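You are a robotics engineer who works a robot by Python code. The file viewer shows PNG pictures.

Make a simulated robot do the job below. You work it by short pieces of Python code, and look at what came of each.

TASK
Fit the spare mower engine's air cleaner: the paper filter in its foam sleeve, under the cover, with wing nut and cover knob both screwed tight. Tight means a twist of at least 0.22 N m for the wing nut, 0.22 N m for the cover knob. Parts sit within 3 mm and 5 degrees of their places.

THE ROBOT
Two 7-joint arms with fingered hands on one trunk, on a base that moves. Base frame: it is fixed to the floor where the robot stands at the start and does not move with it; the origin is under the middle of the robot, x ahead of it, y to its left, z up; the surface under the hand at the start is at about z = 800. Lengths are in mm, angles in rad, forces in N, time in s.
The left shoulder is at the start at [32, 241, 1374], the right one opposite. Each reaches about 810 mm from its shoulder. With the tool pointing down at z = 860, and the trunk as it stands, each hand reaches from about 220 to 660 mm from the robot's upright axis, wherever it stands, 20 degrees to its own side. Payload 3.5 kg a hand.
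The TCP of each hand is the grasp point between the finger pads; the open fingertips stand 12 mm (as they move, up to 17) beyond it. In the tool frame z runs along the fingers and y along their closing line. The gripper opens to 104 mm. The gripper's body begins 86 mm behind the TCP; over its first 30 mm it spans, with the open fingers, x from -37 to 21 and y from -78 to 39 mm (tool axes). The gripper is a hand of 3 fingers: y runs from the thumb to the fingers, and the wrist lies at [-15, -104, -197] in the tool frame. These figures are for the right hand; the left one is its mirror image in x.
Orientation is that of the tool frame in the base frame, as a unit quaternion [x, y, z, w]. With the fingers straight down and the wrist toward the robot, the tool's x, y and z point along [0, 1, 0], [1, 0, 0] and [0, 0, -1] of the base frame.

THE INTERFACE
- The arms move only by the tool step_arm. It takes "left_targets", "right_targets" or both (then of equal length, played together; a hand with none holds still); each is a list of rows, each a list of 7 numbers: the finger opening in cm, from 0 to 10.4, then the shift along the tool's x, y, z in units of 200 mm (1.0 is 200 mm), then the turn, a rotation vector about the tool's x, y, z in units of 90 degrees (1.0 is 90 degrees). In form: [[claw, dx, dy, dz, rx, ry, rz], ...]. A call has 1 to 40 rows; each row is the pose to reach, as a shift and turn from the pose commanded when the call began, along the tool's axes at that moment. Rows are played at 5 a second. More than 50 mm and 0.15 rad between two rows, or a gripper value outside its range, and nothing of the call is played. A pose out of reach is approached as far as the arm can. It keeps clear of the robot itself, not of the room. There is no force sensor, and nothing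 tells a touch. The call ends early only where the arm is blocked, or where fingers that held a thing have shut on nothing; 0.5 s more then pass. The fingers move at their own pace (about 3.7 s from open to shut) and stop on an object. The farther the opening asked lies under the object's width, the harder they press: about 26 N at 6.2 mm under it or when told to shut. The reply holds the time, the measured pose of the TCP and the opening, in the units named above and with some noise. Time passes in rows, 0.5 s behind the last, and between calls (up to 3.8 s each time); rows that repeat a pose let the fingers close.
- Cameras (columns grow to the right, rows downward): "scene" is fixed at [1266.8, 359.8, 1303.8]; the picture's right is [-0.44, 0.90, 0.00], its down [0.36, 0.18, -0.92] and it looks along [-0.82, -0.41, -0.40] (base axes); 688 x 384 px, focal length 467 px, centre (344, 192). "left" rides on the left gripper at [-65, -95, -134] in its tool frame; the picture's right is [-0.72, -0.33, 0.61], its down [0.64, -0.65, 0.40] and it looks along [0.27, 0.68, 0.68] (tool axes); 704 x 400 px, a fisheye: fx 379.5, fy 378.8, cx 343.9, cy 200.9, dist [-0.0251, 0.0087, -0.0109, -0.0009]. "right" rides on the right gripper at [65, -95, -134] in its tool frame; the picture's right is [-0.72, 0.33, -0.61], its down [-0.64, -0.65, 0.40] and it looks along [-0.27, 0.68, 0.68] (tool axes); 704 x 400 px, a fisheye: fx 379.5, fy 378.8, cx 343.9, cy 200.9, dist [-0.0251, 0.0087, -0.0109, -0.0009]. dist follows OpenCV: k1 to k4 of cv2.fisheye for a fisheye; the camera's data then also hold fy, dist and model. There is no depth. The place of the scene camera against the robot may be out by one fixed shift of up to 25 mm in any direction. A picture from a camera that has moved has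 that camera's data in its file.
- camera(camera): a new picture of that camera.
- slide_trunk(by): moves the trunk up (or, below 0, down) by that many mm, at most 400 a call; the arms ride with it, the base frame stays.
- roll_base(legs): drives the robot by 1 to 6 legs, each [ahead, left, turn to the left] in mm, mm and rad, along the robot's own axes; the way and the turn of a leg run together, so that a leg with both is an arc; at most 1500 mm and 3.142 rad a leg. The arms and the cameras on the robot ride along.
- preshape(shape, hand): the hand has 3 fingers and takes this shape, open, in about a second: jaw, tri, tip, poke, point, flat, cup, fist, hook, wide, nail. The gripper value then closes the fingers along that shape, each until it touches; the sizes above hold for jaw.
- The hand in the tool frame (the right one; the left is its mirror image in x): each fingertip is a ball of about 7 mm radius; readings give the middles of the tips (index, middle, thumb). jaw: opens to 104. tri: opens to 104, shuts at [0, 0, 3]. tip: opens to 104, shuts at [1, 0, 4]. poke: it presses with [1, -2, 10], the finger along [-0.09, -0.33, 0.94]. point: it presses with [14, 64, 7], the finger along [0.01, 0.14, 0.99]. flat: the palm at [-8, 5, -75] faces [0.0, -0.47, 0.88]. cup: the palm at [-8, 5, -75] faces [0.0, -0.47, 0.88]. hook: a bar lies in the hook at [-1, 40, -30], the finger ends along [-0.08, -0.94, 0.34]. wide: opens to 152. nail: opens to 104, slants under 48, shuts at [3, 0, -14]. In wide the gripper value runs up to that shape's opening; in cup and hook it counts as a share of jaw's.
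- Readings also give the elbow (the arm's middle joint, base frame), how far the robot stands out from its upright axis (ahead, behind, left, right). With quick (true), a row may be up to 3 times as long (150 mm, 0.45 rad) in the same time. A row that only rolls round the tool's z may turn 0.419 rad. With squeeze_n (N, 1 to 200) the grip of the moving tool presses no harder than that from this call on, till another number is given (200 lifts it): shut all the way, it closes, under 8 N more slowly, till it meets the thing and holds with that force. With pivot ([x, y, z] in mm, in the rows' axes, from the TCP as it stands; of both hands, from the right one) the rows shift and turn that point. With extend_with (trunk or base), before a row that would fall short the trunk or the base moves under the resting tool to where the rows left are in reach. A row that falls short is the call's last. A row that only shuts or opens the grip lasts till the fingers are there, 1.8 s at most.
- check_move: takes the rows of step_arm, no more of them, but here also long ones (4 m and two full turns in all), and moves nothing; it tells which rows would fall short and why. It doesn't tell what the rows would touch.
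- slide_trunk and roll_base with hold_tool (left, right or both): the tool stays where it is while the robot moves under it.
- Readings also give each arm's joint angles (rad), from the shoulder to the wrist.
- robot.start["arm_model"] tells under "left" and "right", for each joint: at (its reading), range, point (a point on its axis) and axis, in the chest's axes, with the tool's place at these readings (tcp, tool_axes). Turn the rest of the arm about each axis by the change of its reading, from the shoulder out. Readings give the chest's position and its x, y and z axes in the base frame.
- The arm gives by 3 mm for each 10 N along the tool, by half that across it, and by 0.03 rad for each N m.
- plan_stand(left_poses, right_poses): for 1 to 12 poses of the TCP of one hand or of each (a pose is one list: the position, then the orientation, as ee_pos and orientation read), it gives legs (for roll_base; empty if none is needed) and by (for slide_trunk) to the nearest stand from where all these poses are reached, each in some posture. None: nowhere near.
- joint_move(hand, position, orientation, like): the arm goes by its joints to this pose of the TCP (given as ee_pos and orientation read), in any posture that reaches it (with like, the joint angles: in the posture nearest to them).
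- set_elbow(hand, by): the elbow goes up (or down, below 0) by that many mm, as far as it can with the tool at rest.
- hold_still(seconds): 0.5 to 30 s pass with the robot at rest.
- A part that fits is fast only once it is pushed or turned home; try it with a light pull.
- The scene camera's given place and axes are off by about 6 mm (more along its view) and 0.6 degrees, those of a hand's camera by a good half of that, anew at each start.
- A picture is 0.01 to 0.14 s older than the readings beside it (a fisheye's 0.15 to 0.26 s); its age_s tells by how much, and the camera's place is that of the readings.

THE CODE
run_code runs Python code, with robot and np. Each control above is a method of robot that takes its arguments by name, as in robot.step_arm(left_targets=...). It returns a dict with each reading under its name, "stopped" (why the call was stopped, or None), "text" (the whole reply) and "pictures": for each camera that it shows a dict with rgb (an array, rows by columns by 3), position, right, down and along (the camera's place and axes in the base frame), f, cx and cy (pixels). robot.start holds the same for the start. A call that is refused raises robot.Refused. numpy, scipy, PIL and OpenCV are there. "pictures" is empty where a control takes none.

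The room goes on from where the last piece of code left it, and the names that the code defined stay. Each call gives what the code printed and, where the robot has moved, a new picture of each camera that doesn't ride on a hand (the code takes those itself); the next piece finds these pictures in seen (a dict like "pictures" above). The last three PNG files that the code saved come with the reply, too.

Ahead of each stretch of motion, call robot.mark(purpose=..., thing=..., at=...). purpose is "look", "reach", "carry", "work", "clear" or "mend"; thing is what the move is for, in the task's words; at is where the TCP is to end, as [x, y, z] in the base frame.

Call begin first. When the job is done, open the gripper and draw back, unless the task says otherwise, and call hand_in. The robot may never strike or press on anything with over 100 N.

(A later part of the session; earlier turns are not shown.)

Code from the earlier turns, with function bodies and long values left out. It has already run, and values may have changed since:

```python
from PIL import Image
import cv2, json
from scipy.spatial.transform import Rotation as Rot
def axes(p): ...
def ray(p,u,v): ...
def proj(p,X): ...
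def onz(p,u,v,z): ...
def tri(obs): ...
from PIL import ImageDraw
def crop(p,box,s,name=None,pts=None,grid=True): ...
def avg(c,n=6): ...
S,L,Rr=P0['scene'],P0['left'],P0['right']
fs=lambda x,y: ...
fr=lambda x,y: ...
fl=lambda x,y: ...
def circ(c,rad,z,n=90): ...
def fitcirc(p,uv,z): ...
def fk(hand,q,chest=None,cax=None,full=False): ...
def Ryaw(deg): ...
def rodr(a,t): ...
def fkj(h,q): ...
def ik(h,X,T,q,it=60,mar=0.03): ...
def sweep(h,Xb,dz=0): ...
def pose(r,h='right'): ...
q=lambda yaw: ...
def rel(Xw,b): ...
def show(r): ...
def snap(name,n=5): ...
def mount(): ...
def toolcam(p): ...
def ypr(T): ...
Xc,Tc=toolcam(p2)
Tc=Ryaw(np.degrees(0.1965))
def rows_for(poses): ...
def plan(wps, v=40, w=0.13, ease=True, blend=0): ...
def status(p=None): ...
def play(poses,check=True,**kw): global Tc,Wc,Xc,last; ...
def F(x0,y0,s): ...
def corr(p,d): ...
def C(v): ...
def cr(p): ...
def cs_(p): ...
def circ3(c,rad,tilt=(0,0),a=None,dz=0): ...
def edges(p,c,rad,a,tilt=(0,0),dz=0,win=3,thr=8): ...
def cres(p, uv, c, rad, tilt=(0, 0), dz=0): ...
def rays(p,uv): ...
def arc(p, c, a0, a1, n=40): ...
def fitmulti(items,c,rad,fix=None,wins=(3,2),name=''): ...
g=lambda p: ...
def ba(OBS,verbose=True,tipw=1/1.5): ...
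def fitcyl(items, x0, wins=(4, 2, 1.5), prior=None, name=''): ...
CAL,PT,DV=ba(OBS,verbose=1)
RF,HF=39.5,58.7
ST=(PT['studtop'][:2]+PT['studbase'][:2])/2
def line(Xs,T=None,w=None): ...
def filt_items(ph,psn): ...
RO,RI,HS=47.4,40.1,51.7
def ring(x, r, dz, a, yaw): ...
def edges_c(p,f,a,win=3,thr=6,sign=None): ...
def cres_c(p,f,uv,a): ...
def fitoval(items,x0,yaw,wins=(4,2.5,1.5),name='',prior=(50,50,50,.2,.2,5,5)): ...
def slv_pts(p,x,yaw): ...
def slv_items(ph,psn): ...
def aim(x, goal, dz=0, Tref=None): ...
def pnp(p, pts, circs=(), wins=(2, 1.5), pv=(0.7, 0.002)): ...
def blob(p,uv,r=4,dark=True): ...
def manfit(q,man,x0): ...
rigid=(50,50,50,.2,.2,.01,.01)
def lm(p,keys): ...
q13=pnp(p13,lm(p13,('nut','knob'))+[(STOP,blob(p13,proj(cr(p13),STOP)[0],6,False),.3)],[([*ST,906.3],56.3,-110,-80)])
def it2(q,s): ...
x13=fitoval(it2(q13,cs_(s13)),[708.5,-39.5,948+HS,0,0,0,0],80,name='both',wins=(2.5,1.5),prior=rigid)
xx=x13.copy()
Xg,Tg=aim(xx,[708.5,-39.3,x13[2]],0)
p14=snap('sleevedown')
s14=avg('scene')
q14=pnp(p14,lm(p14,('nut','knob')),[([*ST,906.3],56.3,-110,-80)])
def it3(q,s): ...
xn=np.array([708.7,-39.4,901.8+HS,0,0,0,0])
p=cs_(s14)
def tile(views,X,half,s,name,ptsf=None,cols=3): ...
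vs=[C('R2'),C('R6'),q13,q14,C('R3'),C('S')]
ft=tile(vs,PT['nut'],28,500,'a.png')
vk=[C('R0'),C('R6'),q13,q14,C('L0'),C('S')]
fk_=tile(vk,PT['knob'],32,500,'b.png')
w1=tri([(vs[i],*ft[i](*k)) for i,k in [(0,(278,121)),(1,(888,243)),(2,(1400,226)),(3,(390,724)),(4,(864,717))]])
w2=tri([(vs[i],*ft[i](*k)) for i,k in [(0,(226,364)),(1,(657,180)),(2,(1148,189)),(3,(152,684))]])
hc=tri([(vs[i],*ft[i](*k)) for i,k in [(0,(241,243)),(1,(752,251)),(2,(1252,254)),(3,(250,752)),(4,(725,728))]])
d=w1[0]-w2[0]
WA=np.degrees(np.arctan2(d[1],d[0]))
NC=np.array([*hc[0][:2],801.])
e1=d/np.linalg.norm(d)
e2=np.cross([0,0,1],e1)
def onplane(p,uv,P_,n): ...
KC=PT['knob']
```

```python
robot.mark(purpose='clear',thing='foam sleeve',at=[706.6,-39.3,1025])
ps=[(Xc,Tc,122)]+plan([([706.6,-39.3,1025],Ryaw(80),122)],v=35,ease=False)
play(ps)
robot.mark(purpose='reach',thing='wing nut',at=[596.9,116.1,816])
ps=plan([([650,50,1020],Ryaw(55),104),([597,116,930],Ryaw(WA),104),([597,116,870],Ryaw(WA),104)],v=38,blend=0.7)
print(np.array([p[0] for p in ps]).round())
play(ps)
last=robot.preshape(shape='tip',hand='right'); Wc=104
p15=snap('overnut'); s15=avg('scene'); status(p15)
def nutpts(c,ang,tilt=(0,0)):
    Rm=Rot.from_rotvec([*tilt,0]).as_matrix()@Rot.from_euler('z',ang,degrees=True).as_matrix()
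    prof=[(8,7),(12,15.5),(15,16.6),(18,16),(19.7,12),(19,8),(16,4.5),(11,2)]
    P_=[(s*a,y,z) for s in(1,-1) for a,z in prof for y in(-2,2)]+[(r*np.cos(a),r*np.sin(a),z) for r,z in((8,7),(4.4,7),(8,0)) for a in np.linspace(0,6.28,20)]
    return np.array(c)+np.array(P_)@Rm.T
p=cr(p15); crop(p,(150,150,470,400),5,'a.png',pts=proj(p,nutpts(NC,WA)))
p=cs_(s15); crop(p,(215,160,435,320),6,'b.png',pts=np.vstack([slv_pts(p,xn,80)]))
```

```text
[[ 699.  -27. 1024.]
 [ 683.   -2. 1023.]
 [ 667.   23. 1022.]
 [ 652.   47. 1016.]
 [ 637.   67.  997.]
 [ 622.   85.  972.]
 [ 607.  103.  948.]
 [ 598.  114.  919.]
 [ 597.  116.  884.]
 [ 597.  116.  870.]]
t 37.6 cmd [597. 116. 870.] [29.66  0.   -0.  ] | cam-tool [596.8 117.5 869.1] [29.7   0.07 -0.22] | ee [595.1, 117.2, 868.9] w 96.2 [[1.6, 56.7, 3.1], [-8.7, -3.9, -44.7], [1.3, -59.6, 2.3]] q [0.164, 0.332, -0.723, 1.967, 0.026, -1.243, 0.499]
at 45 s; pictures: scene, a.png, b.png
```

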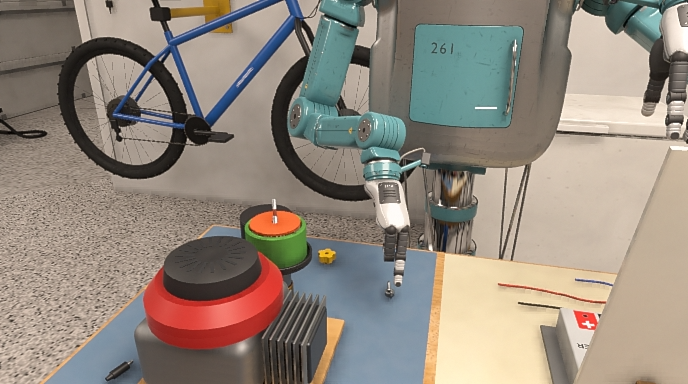

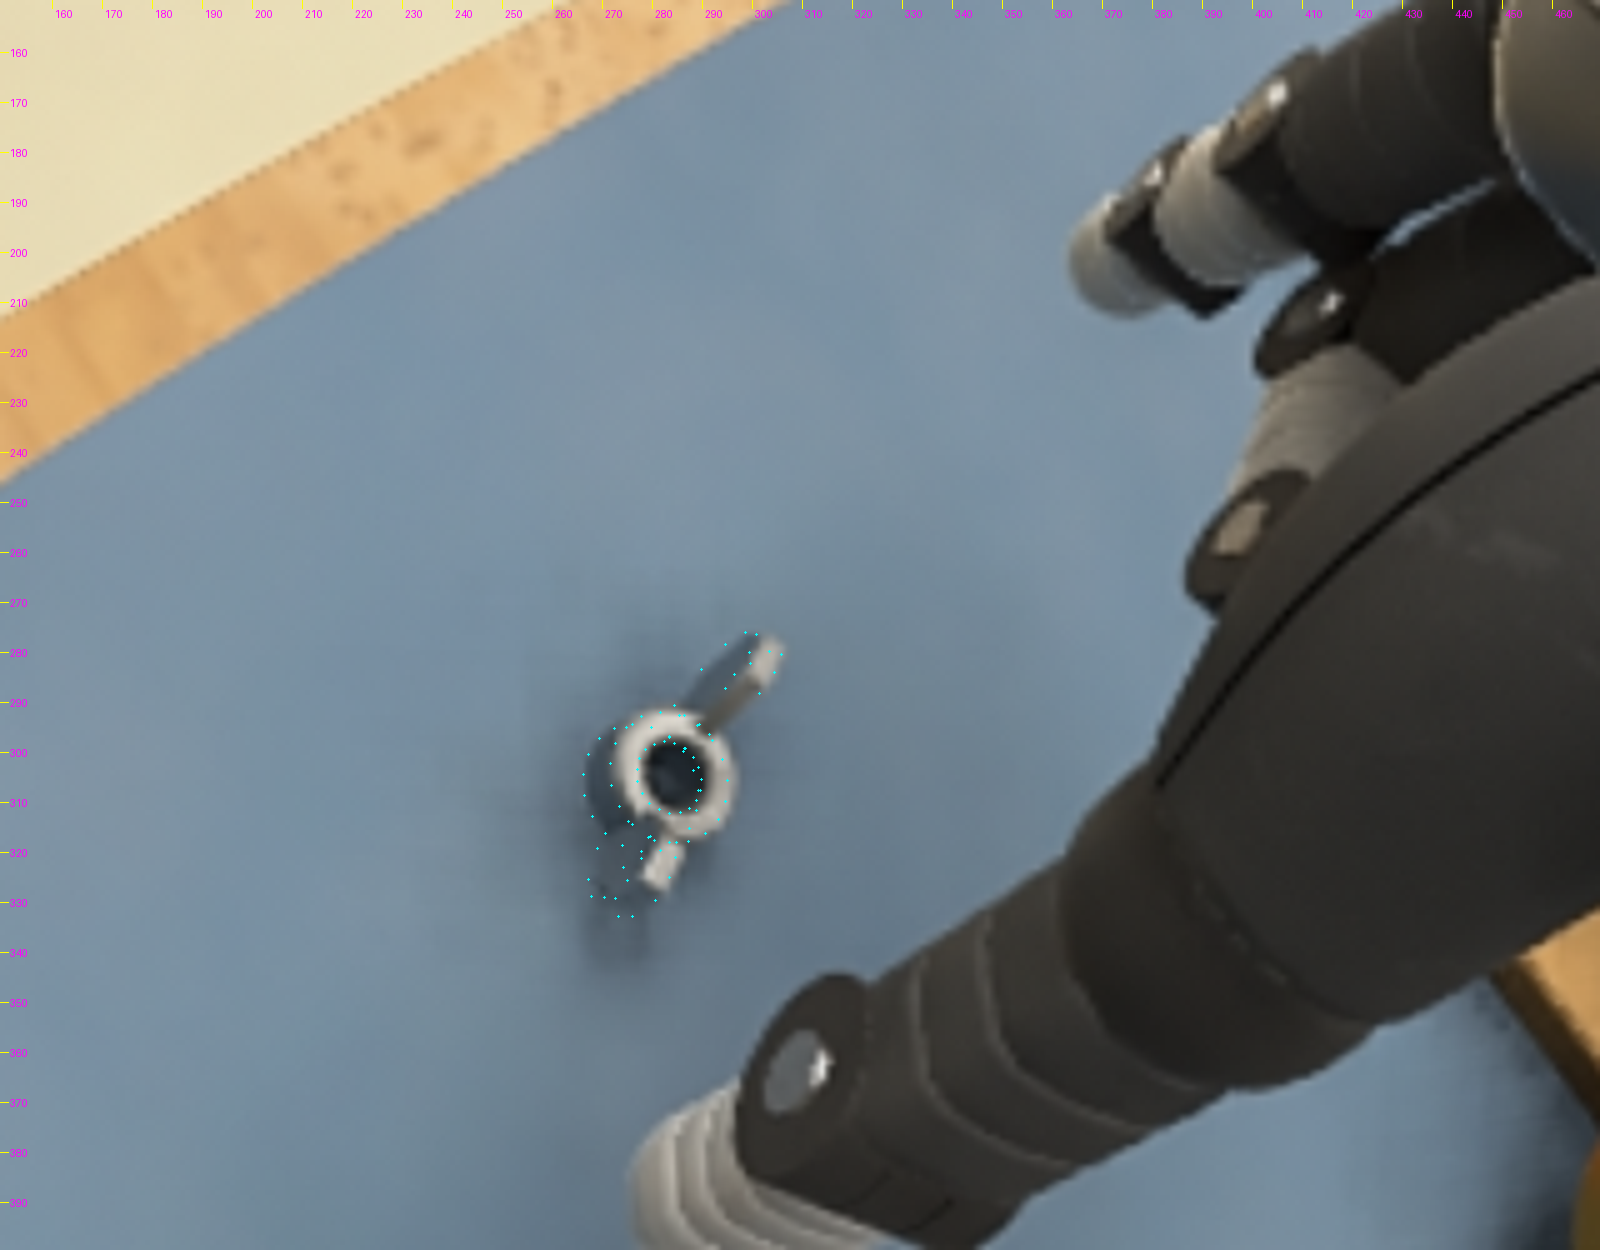

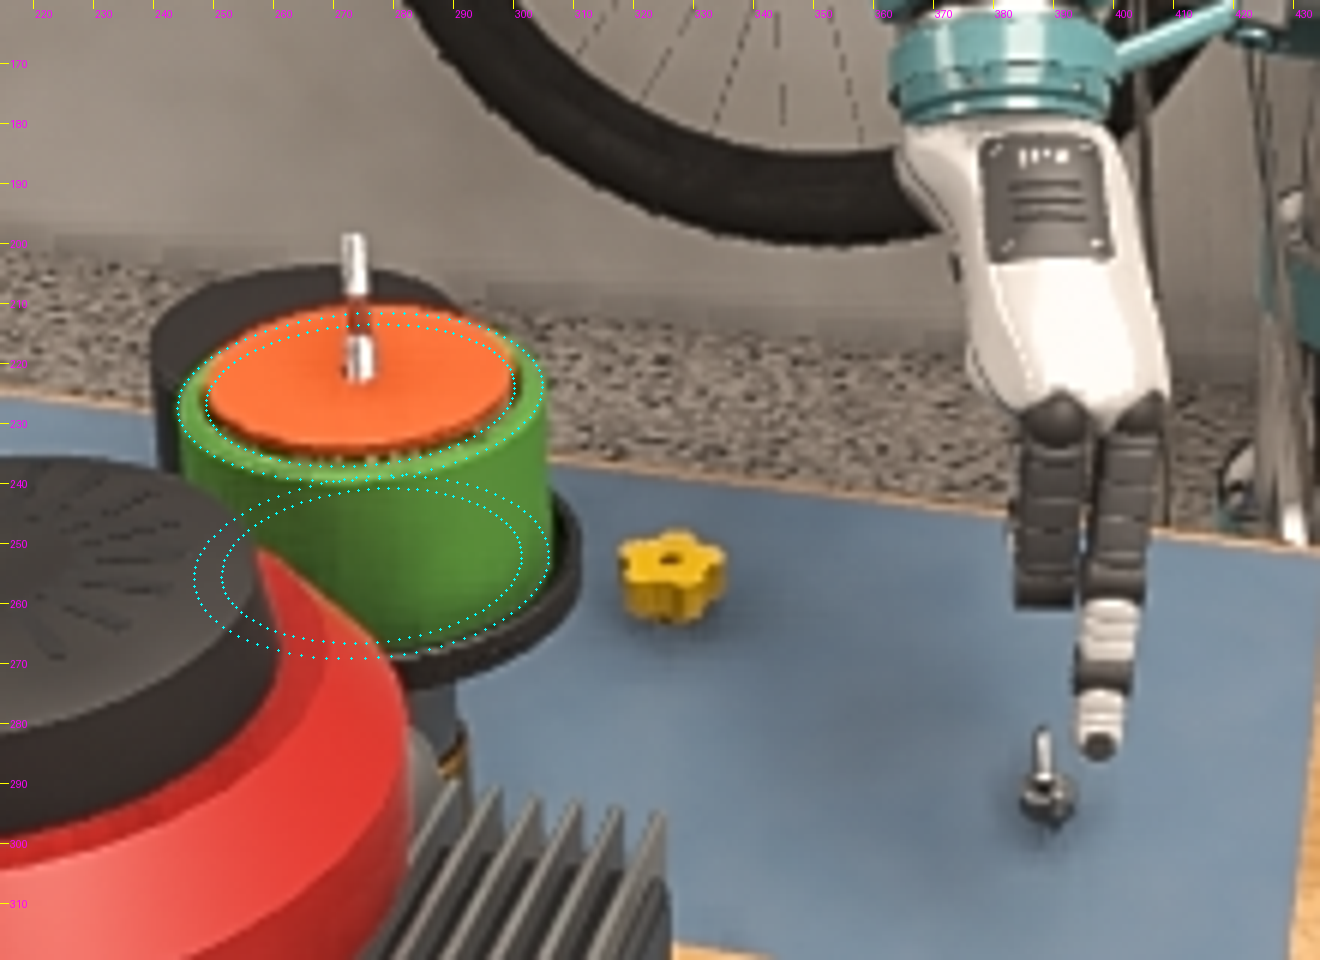

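```python
c=robot.check_move(right_targets=[[10.4,0,0,0,0,0,0]]); print(c['text'])
tb=np.array(c['right fingertips at the last pose, as now bent (base frame)']); print(((tb-Xc)@Tc).round(1))
Mt,MR,ts,rs=mount(); print(Mt,ts.std(0))
PT0=dict(position=Mt,right=MR[:,0],down=MR[:,1],along=MR[:,2],**{k:Rr[k] for k in['f','fy','cx','cy','dist','model']})
PTc=corr(PT0,CAL['right']); print(PTc['position'])
f5=F(150,150,5)
for k in [(1238,527),(1310,312)]:
    print([onplane(PTc,f5(*k),np.array([x,0,0.]),np.array([1,0,0.])).round(1) for x in (-2,-4,-6,-8)])
X,T=toolcam(p15); ps_=cs_(s15); f6=F(215,160,6)
for k in [(1016,606),(1078,606)]:
    print('PIP in tool',T.T@(onplane(ps_,f6(*k),X+T@[0,38,0],T[:,1])-X))
p15b=avg('right',3); status(p15b); print(np.abs(g(p15b)-g(p15)).max())
p=cr(p15b)
xnut=fitmulti([(p,0,360)],[*NC[:2],807.8],4.4,fix={2:807.8},name='hole',wins=(2,1.5))
xnut2=fitmulti([(p,100,260)],[*NC[:2],807.8],8,fix={2:807.8},name='hub',wins=(2,1.5))
print('nut in tool',T.T@(xnut[:3]-X))
crop(p,(300,150,520,330),6,'a.png',pts=proj(PTc,np.array([[1,0,z] for z in range(-40,11,5)])))
```

```text
every row is in reach
right fingertips at the last pose, as now bent (base frame): [[646.0, 145.0, 867.0], [598.0, 106.0, 917.0], [544.0, 87.0, 868.0]]
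[[  1.   56.9   3. ]
 [ -9.2  -4.1 -47. ]
 [  1.  -60.4   2. ]]
[  65.01898797  -94.82994045 -134.23728149] [0.96978735 0.7754288  0.73687086]
[  70.18972518  -96.35047876 -132.99243309]
[array([ -2. ,   4.5, -30.1]), array([ -4. ,   7.3, -27.3]), array([ -6. ,  10.1, -24.4]), array([ -8. ,  12.9, -21.6])]
[array([ -2. ,  31.4, -30.6]), array([ -4. ,  35. , -27.8]), array([ -6. ,  38.5, -25. ]), array([ -8. ,  42. , -22.1])]
PIP in tool [-18.72914315  38.         -25.49314582]
PIP in tool [ -1.98034998  38.         -25.03447502]
t 37.6 cmd [597. 116. 870.] [29.66  0.   -0.  ] | cam-tool [596.8 116.9 868.9] [29.73  0.07 -0.22] | ee [595.1, 117.2, 868.9] w 96.2 [[1.6, 56.7, 3.1], [-8.7, -3.9, -44.7], [1.3, -59.6, 2.3]] q [0.164, 0.332, -0.723, 1.967, 0.026, -1.243, 0.499]
52.0
hole [598.27 116.08 807.8    4.76] [(40, 0.14)]
hub [598.54 116.05 807.8    7.69] [(35, 0.14)]
nut in tool [-1.27663858  0.9798617  61.06779458]
at 50 s; pictures: scene, a.png
```

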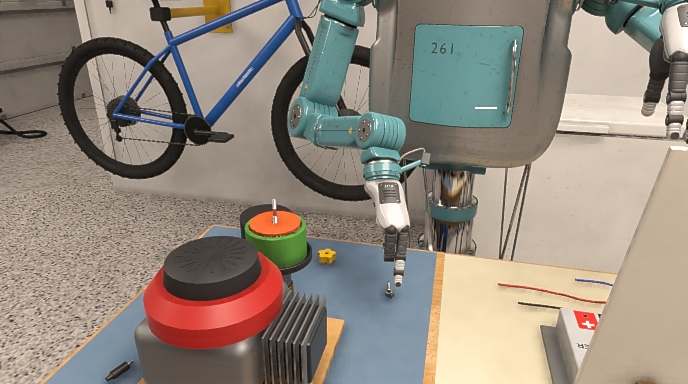

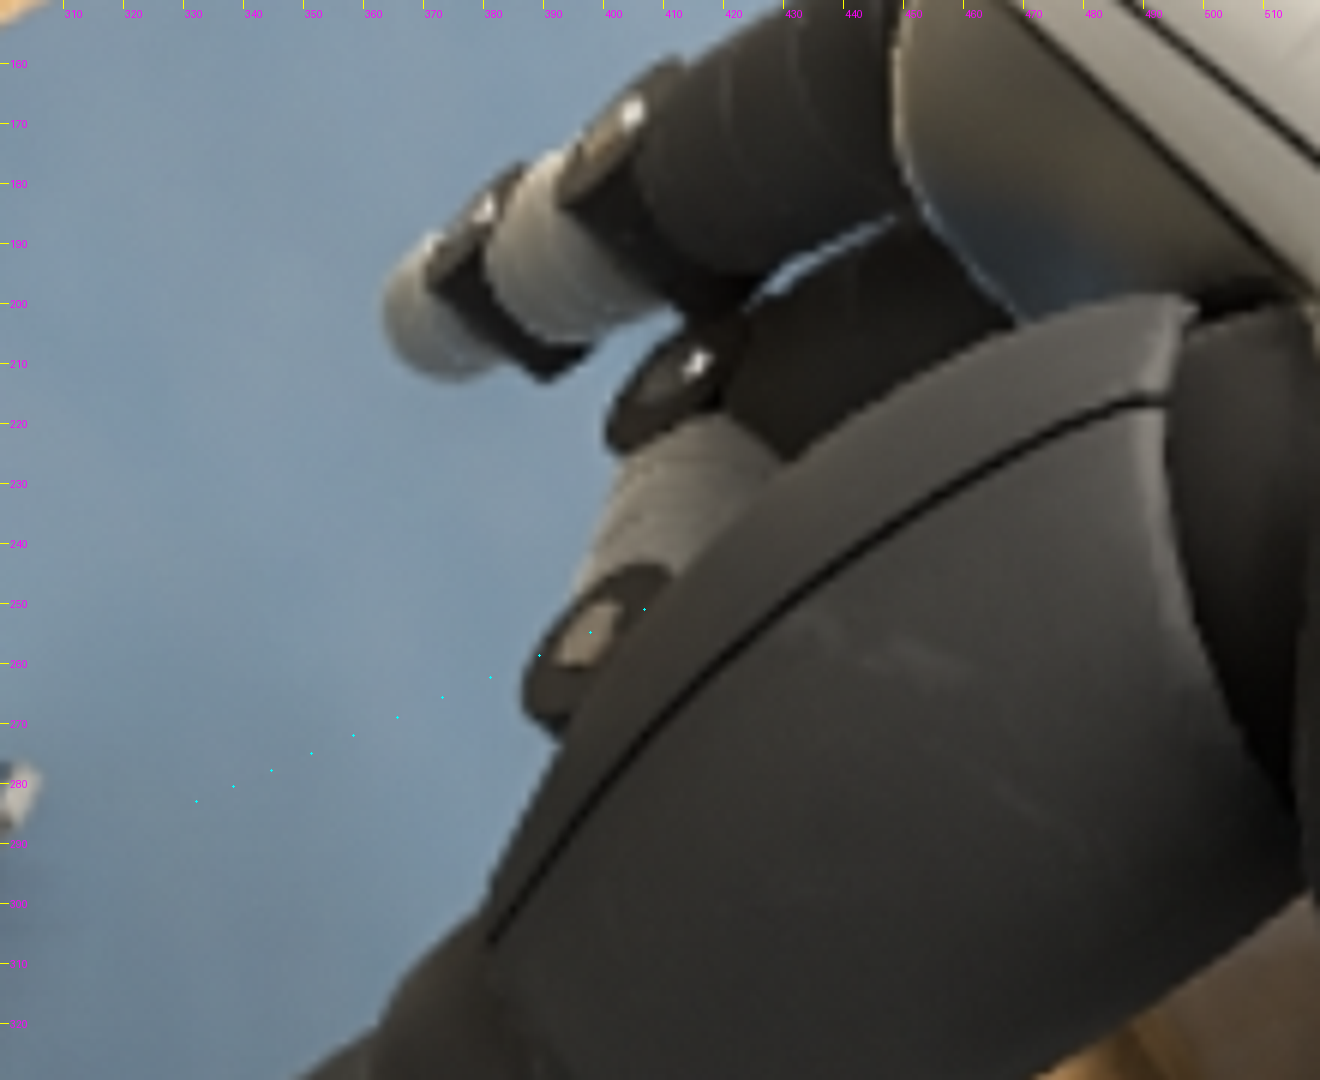

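```python
tgt=Xc+Tc@[-2.1,1.0,0]; tgt[2]=816.3
ps=[(tgt+[0,0,d],Tc,52) for d in (48,38,28,19,12,7,3,1,0,0)]
play(ps)
p16=snap('atnut',2); status(p16)
X,T=toolcam(p16); p=cr(p16)
xnut=fitmulti([(p,0,360)],[*NC[:2],807.8],4.7,fix={2:807.8},name='hole',wins=(3,1.5))
print('nut in tool',T.T@(xnut[:3]-X), T.T@(hc[0]-X))
tips=np.array(last['right_fingertips'])
crop(p,(260,200,420,360),8,'a.png',pts=np.vstack([proj(p,nutpts([*xnut[:2],801],WA)),proj(PTc,np.linspace(tips[0],tips[2],30))]))
s16=avg('scene',2); crop(s16,(365,255,415,305),16,'b.png')
```

```text
t 54.0 cmd [598.9 114.7 816.3] [29.66  0.   -0.  ] | cam-tool [599.3 116.3 816.2] [29.8   0.1  -0.25] | ee [599.0, 114.0, 816.9] w 50.8 [[-0.8, 32.9, 3.4], [-9.1, -3.1, -47.3], [-0.4, -32.9, 3.0]] q [0.138, 0.316, -0.733, 1.792, -0.01, -1.061, 0.508]
hole [597.   117.19 807.8    4.28] [(38, 0.2)]
nut in tool [ 1.90332173 -1.51137952  8.40681103] [ 1.10953541 -2.01683278  8.40028865]
at 54 s; pictures: scene, a.png, b.png
```

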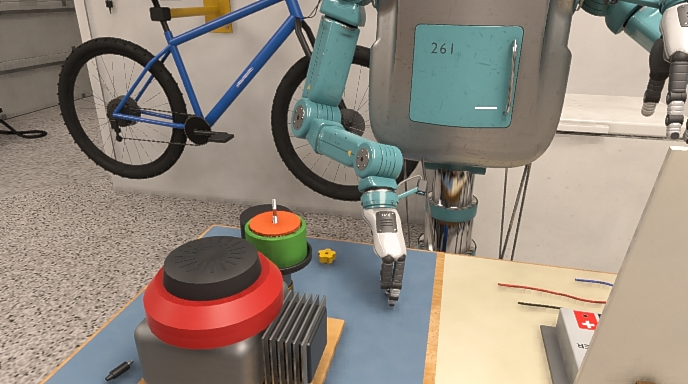

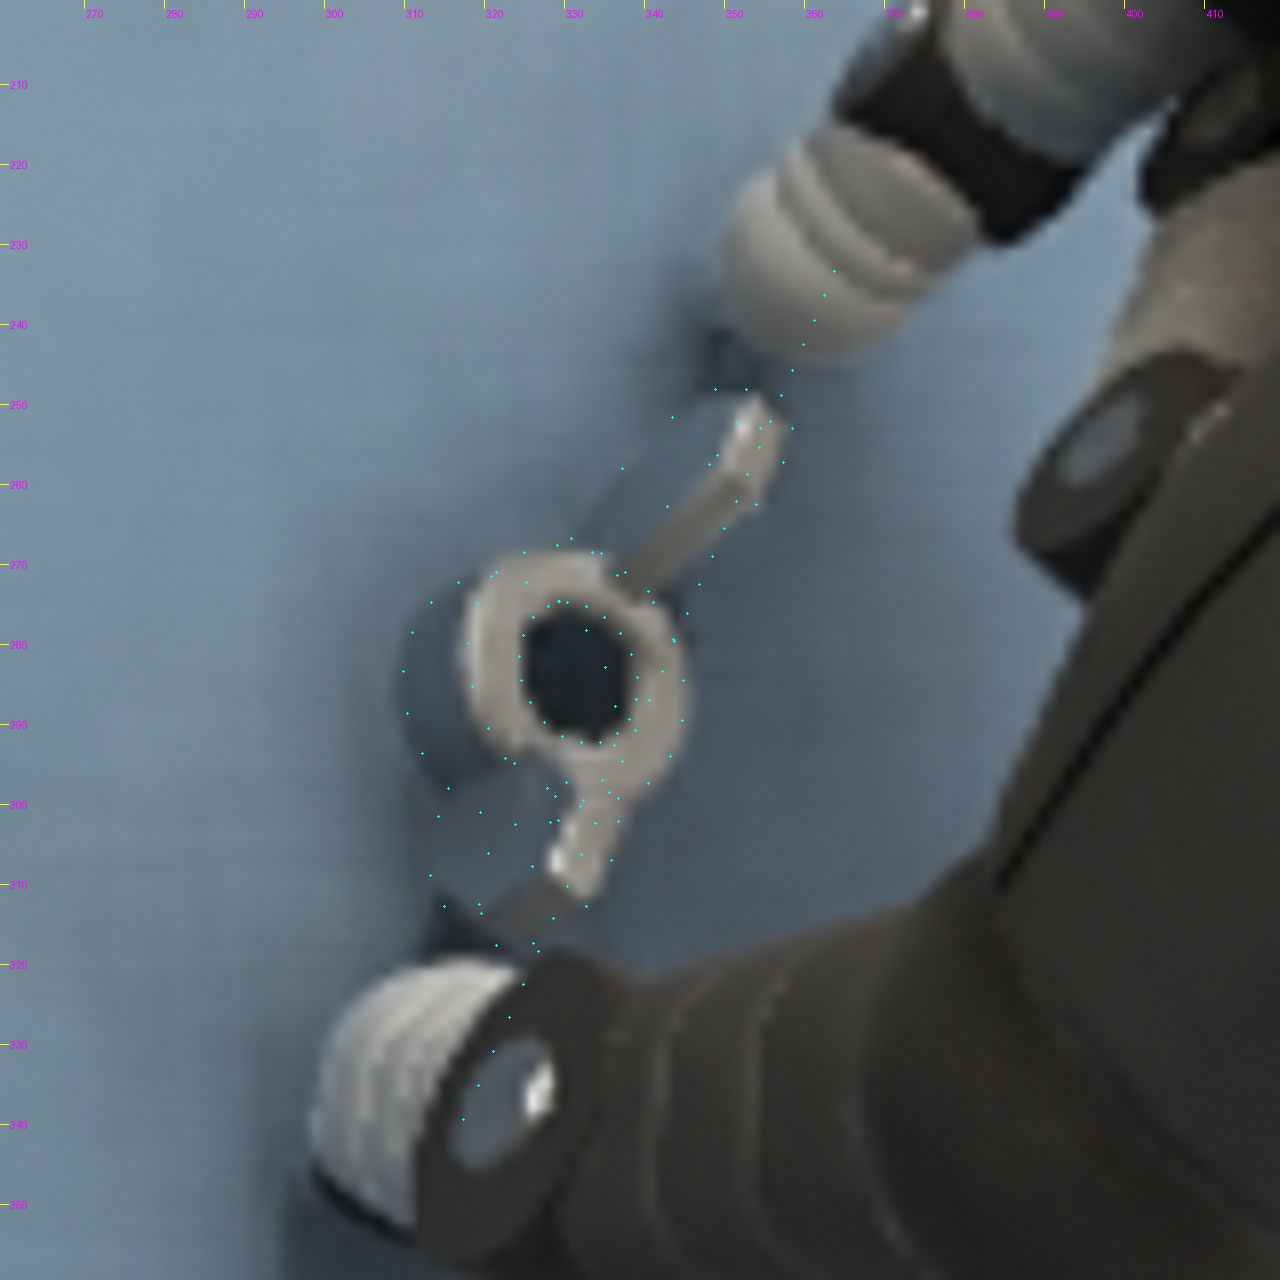

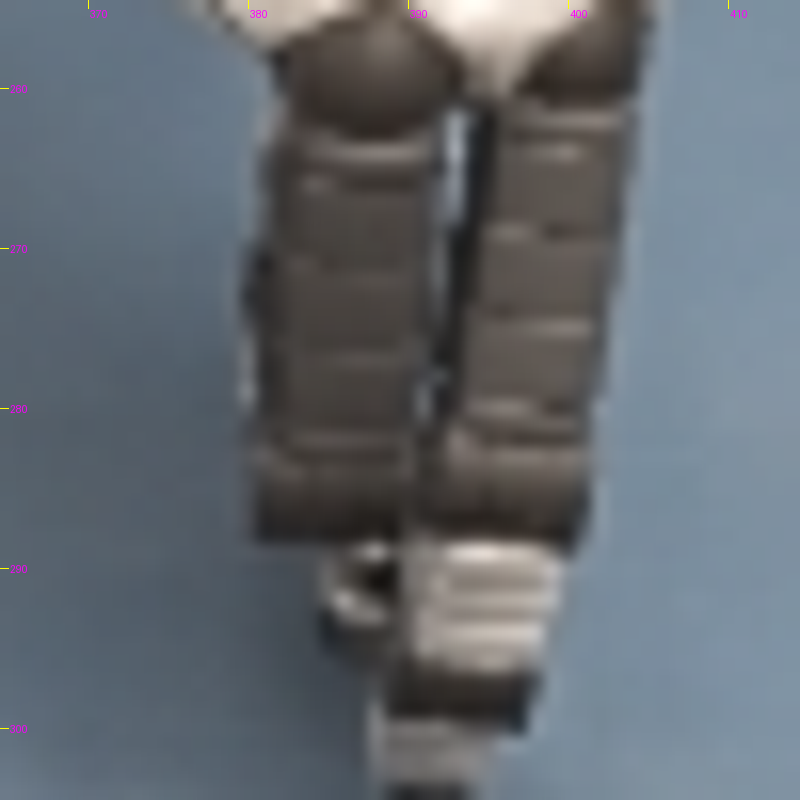

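```python
tgt=Xc+Tc@[1.6,-1.3,0.3]
play([(tgt,Tc,52),(tgt,Tc,52),(tgt,Tc,0)],squeeze_n=12)
p17=snap('gripnut',2); status(p17)
crop(p17,(260,200,420,360),6,'a.png')
if 30<last['right_width']<43:
    robot.mark(purpose='carry',thing='wing nut',at=[*ST,985])
    b=Xc.copy(); play(line([b+[0,0,d] for d in (6,16,30,40,40)]))
    p18=snap('nutup',2); status(p18); crop(p18,(260,200,420,360),8,'b.png')
```

```text
t 56.1 cmd [597.  115.4 816. ] [29.66  0.   -0.  ] | cam-tool [597.7 115.9 817.6] [29.77  0.11 -0.29] | ee [596.9, 115.2, 816.7] w 33.8 [[0.1, 23.9, 4.0], [-9.0, -2.5, -52.9], [-0.7, -25.5, 2.4]] q [0.136, 0.314, -0.735, 1.798, -0.014, -1.065, 0.51]
STOPPED time_s: 57.3
left_ee_pos: [550.2, 450.6, 1147.2]
left_orientation: [0.634, 0.773, -0.001, 0.0]
left_width: 104.0
left_shape: jaw
left_fingertips: [[-6.2, 57.8, 3.3], [10.9, 60.0, 3.6], [0.7, -59.4, 2.9]]
left_joint angles: [0.684, 0.757, -0.278, 2.403, 0.796, -1.981, 0.775]
left_elbow: [307.1, 589.7, 1148.8]
right_ee_pos: [597.5, 114.9, 855.6]
right_orientation: [0.501, 0.865, -0.003, 0.0]
right_width: 11.3
right_shape: tip
right_fingertips: [[-0.2, 14.7, 4.3], [-8.7, -3.8, -47.5], [-0.1, -13.4, 2.9]]
right_joint angles: [0.152, 0.326, -0.719, 1.927, 0.017, -1.199, 0.492]
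right_elbow: [357.4, -177.6, 1025.1]
right joints allow a turn about the tool's z of: [0.698, -3.84]
trunk travel left (down, up): [-409.0, 345.0]
robot x, y, heading: [202.6, 120.9, 0.196]
stands out: [481.0, 240.0, 516.0, 388.0]
chest position: [223.5, 124.2, 1315.5]
chest axes: [[0.9791, 0.1953, -0.057], [-0.1957, 0.9807, 0.0], [0.0558, 0.0111, 0.9984]]
stopped in row 5 (right hand): the held thing left the tool; the commanded pose is now the measured one
t 57.3 cmd [597.  115.4 856. ] [29.66  0.   -0.  ] | cam-tool [597.8 116.2 856.1] [29.69  0.15 -0.31] | ee [597.5, 114.9, 855.6] w 11.3 [[-0.2, 14.7, 4.3], [-8.7, -3.8, -47.5], [-0.1, -13.4, 2.9]] q [0.152, 0.326, -0.719, 1.927, 0.017, -1.199, 0.492]
at 58 s; pictures: scene, a.png, b.png
```

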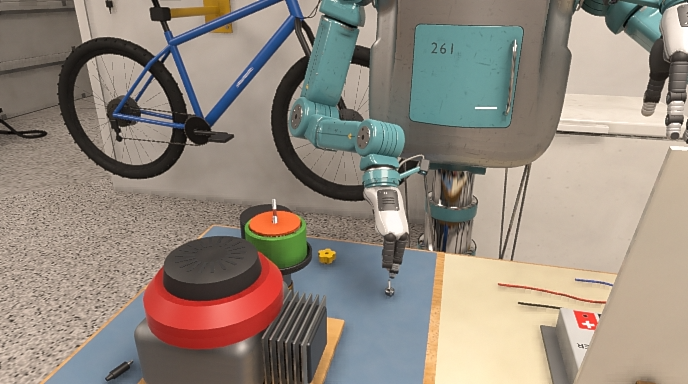

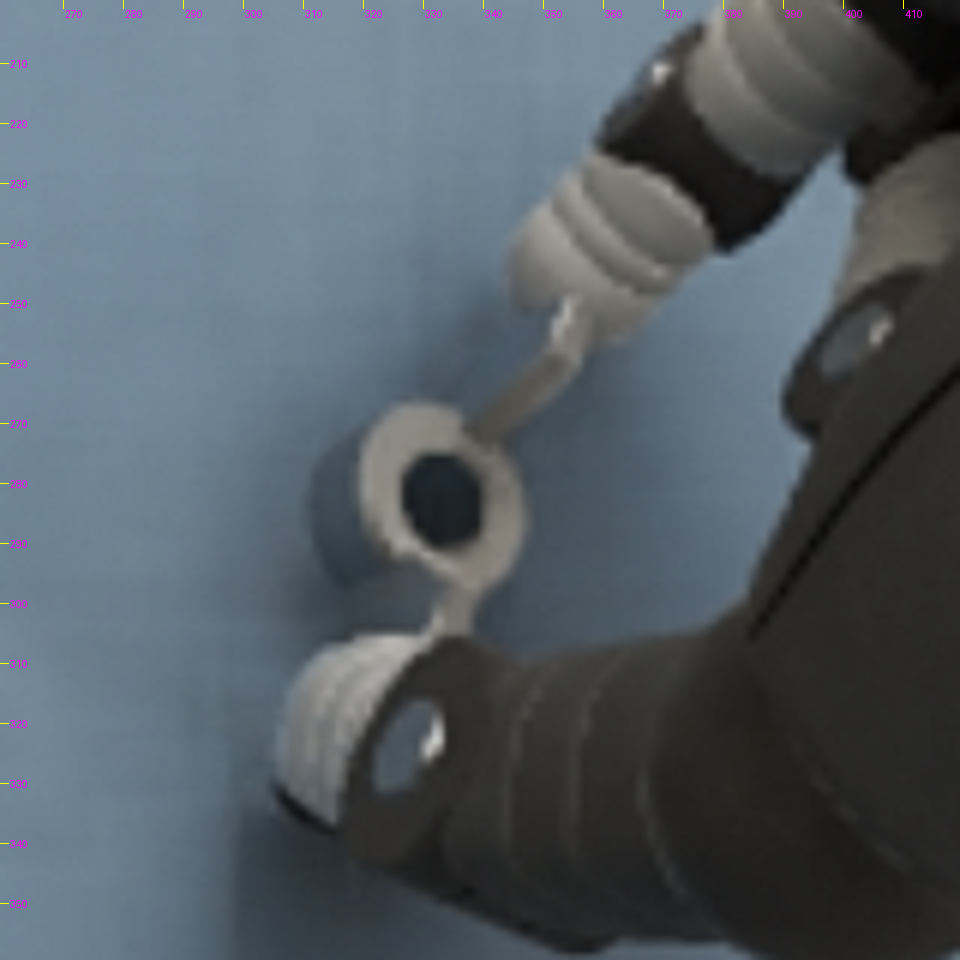

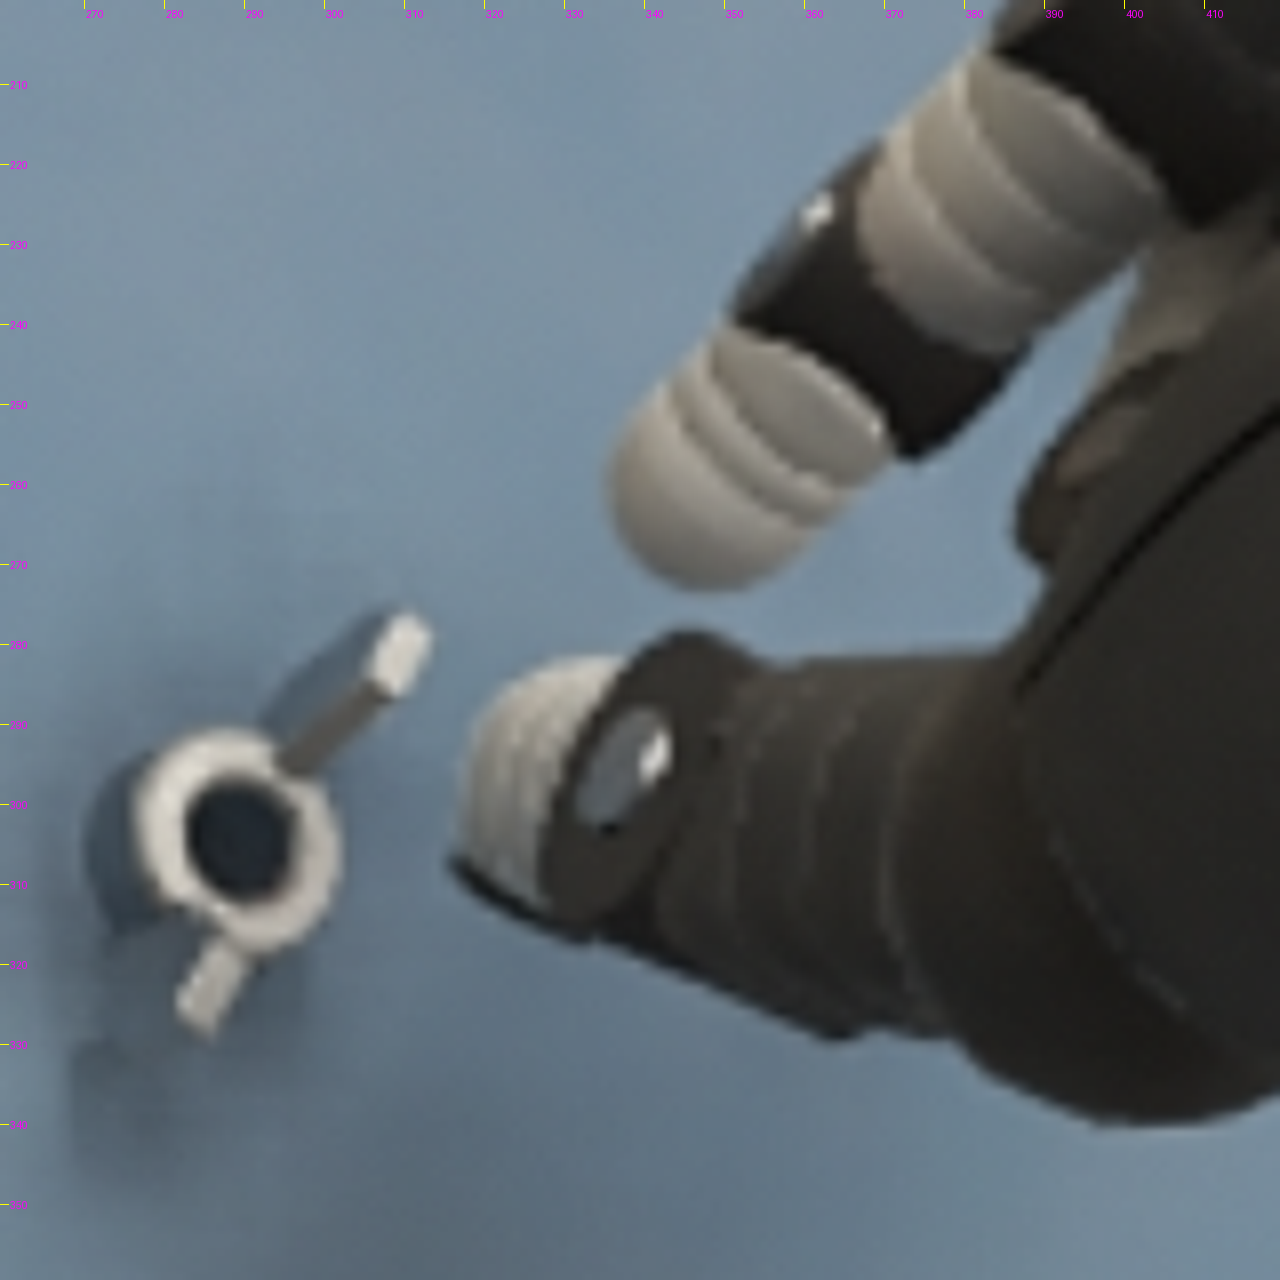

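```python
def enh(p,lo,hi):
    q=dict(p); q['rgb']=np.clip((p['rgb'].astype(float)-lo)/(hi-lo)*255,0,255).astype(np.uint8); return q
def ortho(p,O,ea,eb,ra,rb,s=20,grid=5):
    a=np.arange(ra[0],ra[1],1/s); b=np.arange(rb[1],rb[0],-1/s); A,B=np.meshgrid(a,b)
    uv=proj(p,O+A.reshape(-1,1)*ea+B.reshape(-1,1)*eb).astype(np.float32)
    im=Image.fromarray(cv2.remap(p['rgb'],uv[:,0].reshape(A.shape),uv[:,1].reshape(A.shape),cv2.INTER_CUBIC)); d=ImageDraw.Draw(im)
    for x in range(int(np.ceil(ra[0]/grid))*grid,int(ra[1])+1,grid):
        for y in range(int(np.ceil(rb[0]/grid))*grid,int(rb[1])+1,grid):
            px,py=(x-ra[0])*s,(rb[1]-y)*s; k=3 if x==0 and y==0 else 1.5; d.ellipse([px-k,py-k,px+k,py+k],fill=(255,0,0) if (x==0 or y==0) else (255,255,0))
    return im
def stack(ims,name,cols=1):
    w=max(i.width for i in ims);h=max(i.height for i in ims);W=Image.new('RGB',(w*cols,h*((len(ims)+cols-1)//cols)))
    for k,i in enumerate(ims): W.paste(i,((k%cols)*w,(k//cols)*h))
    W.save(name)
ez=np.array([0,0,1.])
p19=avg('right',4); status(p19)
x19=fitmulti([(cr(p19),0,360)],[*NC[:2],807.8],4.6,fix={2:807.8},name='hole',wins=(3,1.5))
stack([ortho(enh(cr(p16),30,150),np.array([*xnut[:2],801])+1.7*e2,e1,ez,(-26,26),(-4,22),16),ortho(enh(q14,30,200),NC-1.7*e2,e1,ez,(-26,26),(-4,22),16),
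 ortho(enh(cr(p19),30,170),np.array([*x19[:2],801])+1.7*e2,e1,ez,(-26,26),(-4,22),16),ortho(enh(q13,30,200),NC-1.7*e2,e1,ez,(-26,26),(-4,22),16)],'a.png',2)
crop(enh(p16,30,150),(295,235,375,335),12,'b.png');crop(enh(p19,30,170),(250,260,330,350),12,'c.png')
```

```text
t 57.3 cmd [597.  115.4 856. ] [29.66  0.   -0.  ] | cam-tool [597.8 116.2 856.1] [29.69  0.15 -0.31] | ee [597.5, 114.9, 855.6] w 11.3 [[-0.2, 14.7, 4.3], [-8.7, -3.8, -47.5], [-0.1, -13.4, 2.9]] q [0.152, 0.326, -0.719, 1.927, 0.017, -1.199, 0.492]
hole [596.09 116.45 807.8    3.92] [(18, 0.21)]
at 58 s; pictures: a.png, b.png, c.png
```

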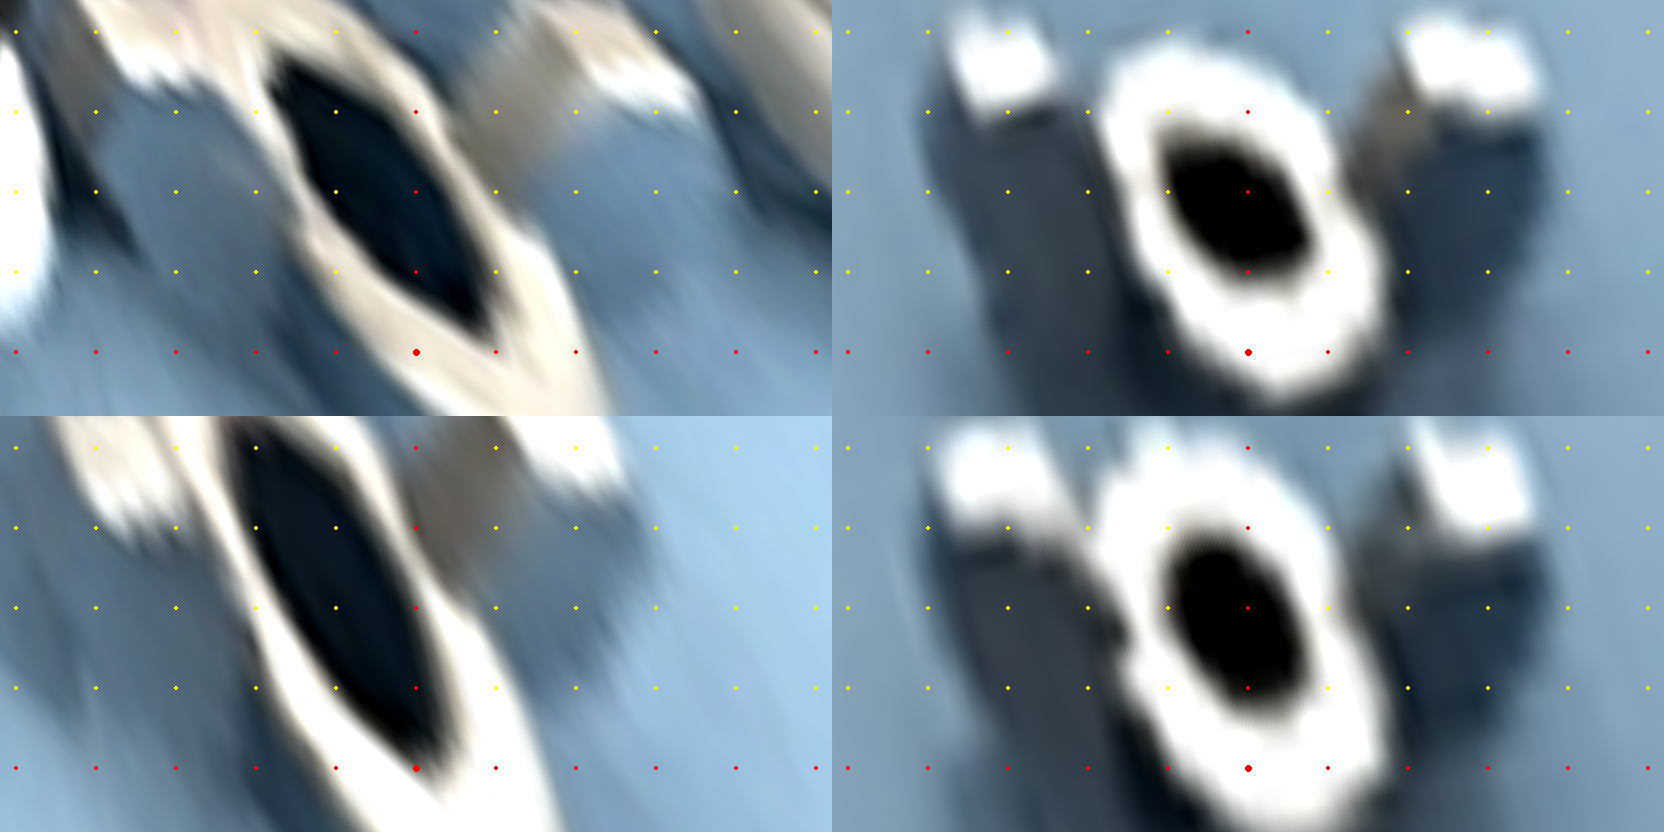

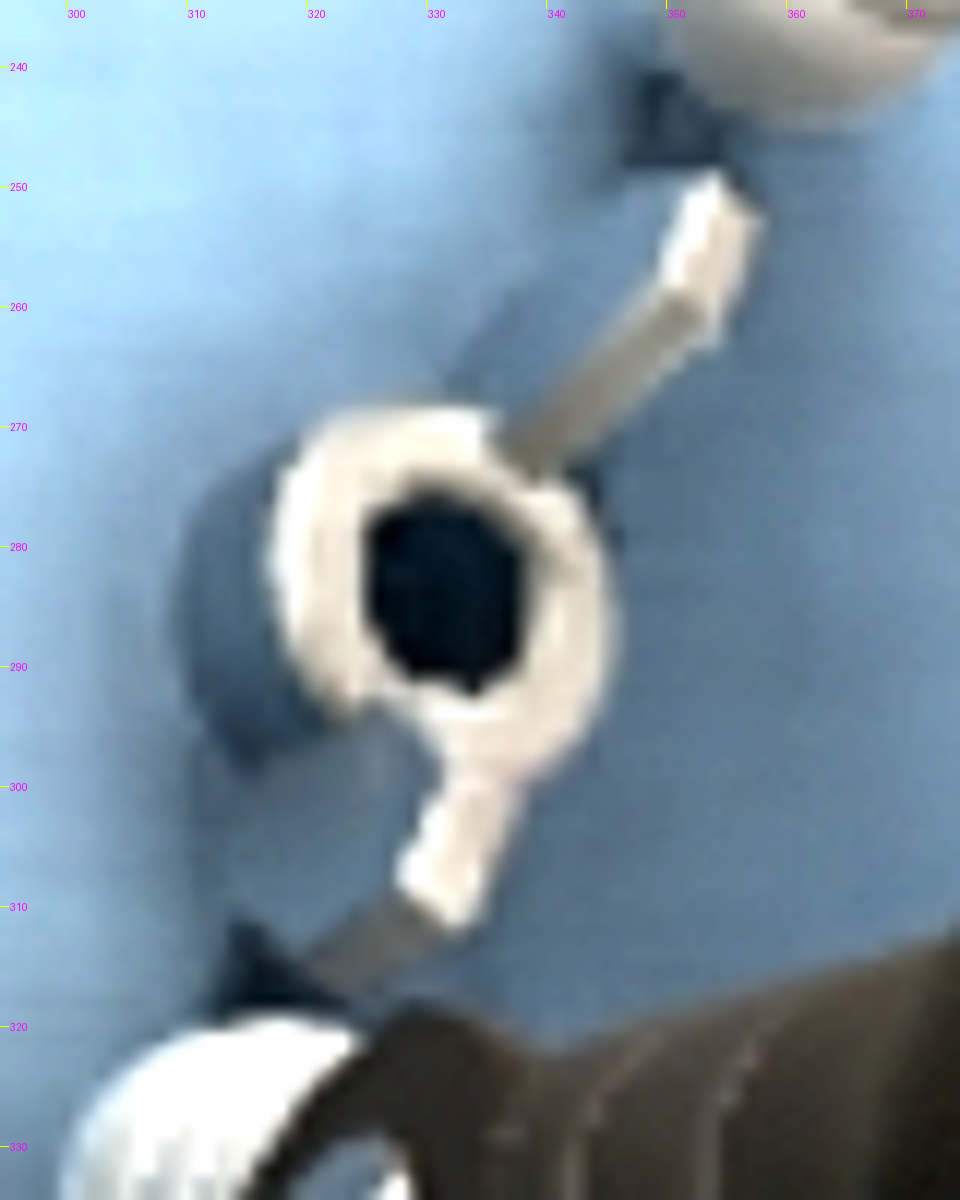

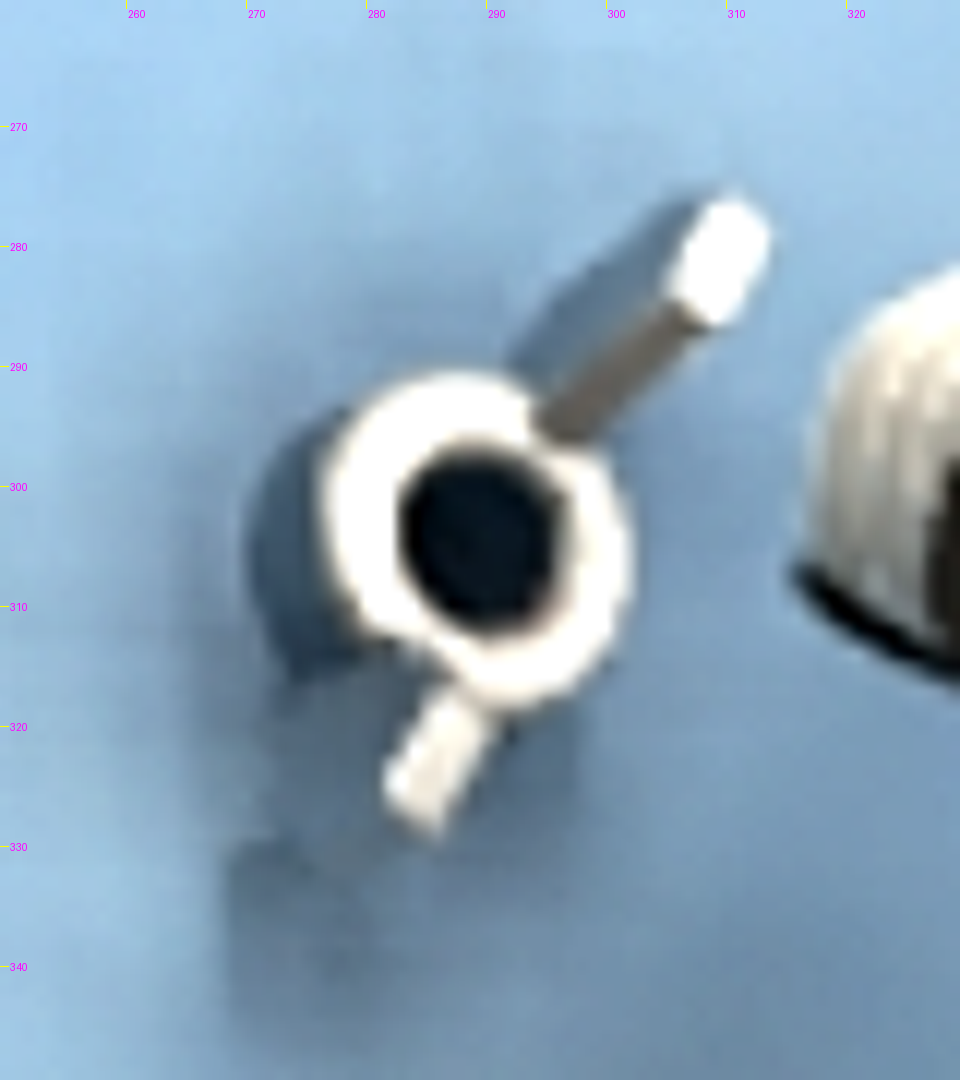

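```python
f12=F(250,260,12); p=cr(p19)
for k,z in [((480,536),807.8),((720,260),817.3),((434,762),817.3)]: print(onz(p,*f12(*k),z).round(1))
f12b=F(295,235,12); p=cr(p16)
for k,z in [((447,587),807.8),((710,255),817.3),((458,848),817.3)]: print(onz(p,*f12b(*k),z).round(1))
s19=avg('scene',3)
stack([crop(S,(375,275,401,301),20),crop(s19,(375,275,401,301),20)],'a.png',2)
p=cr(p19); crop(p,(0,0,704,400),2,'b.png',pts=proj(p,np.array(list(PT.values()))))
```

```text
[594.  115.1 807.8]
[607.  121.7 817.3]
[580.5 108.2 817.3]
[597.1 117.3 807.8]
[609.5 124.4 817.3]
[584.  109.5 817.3]
at 58 s; pictures: a.png, b.png
```

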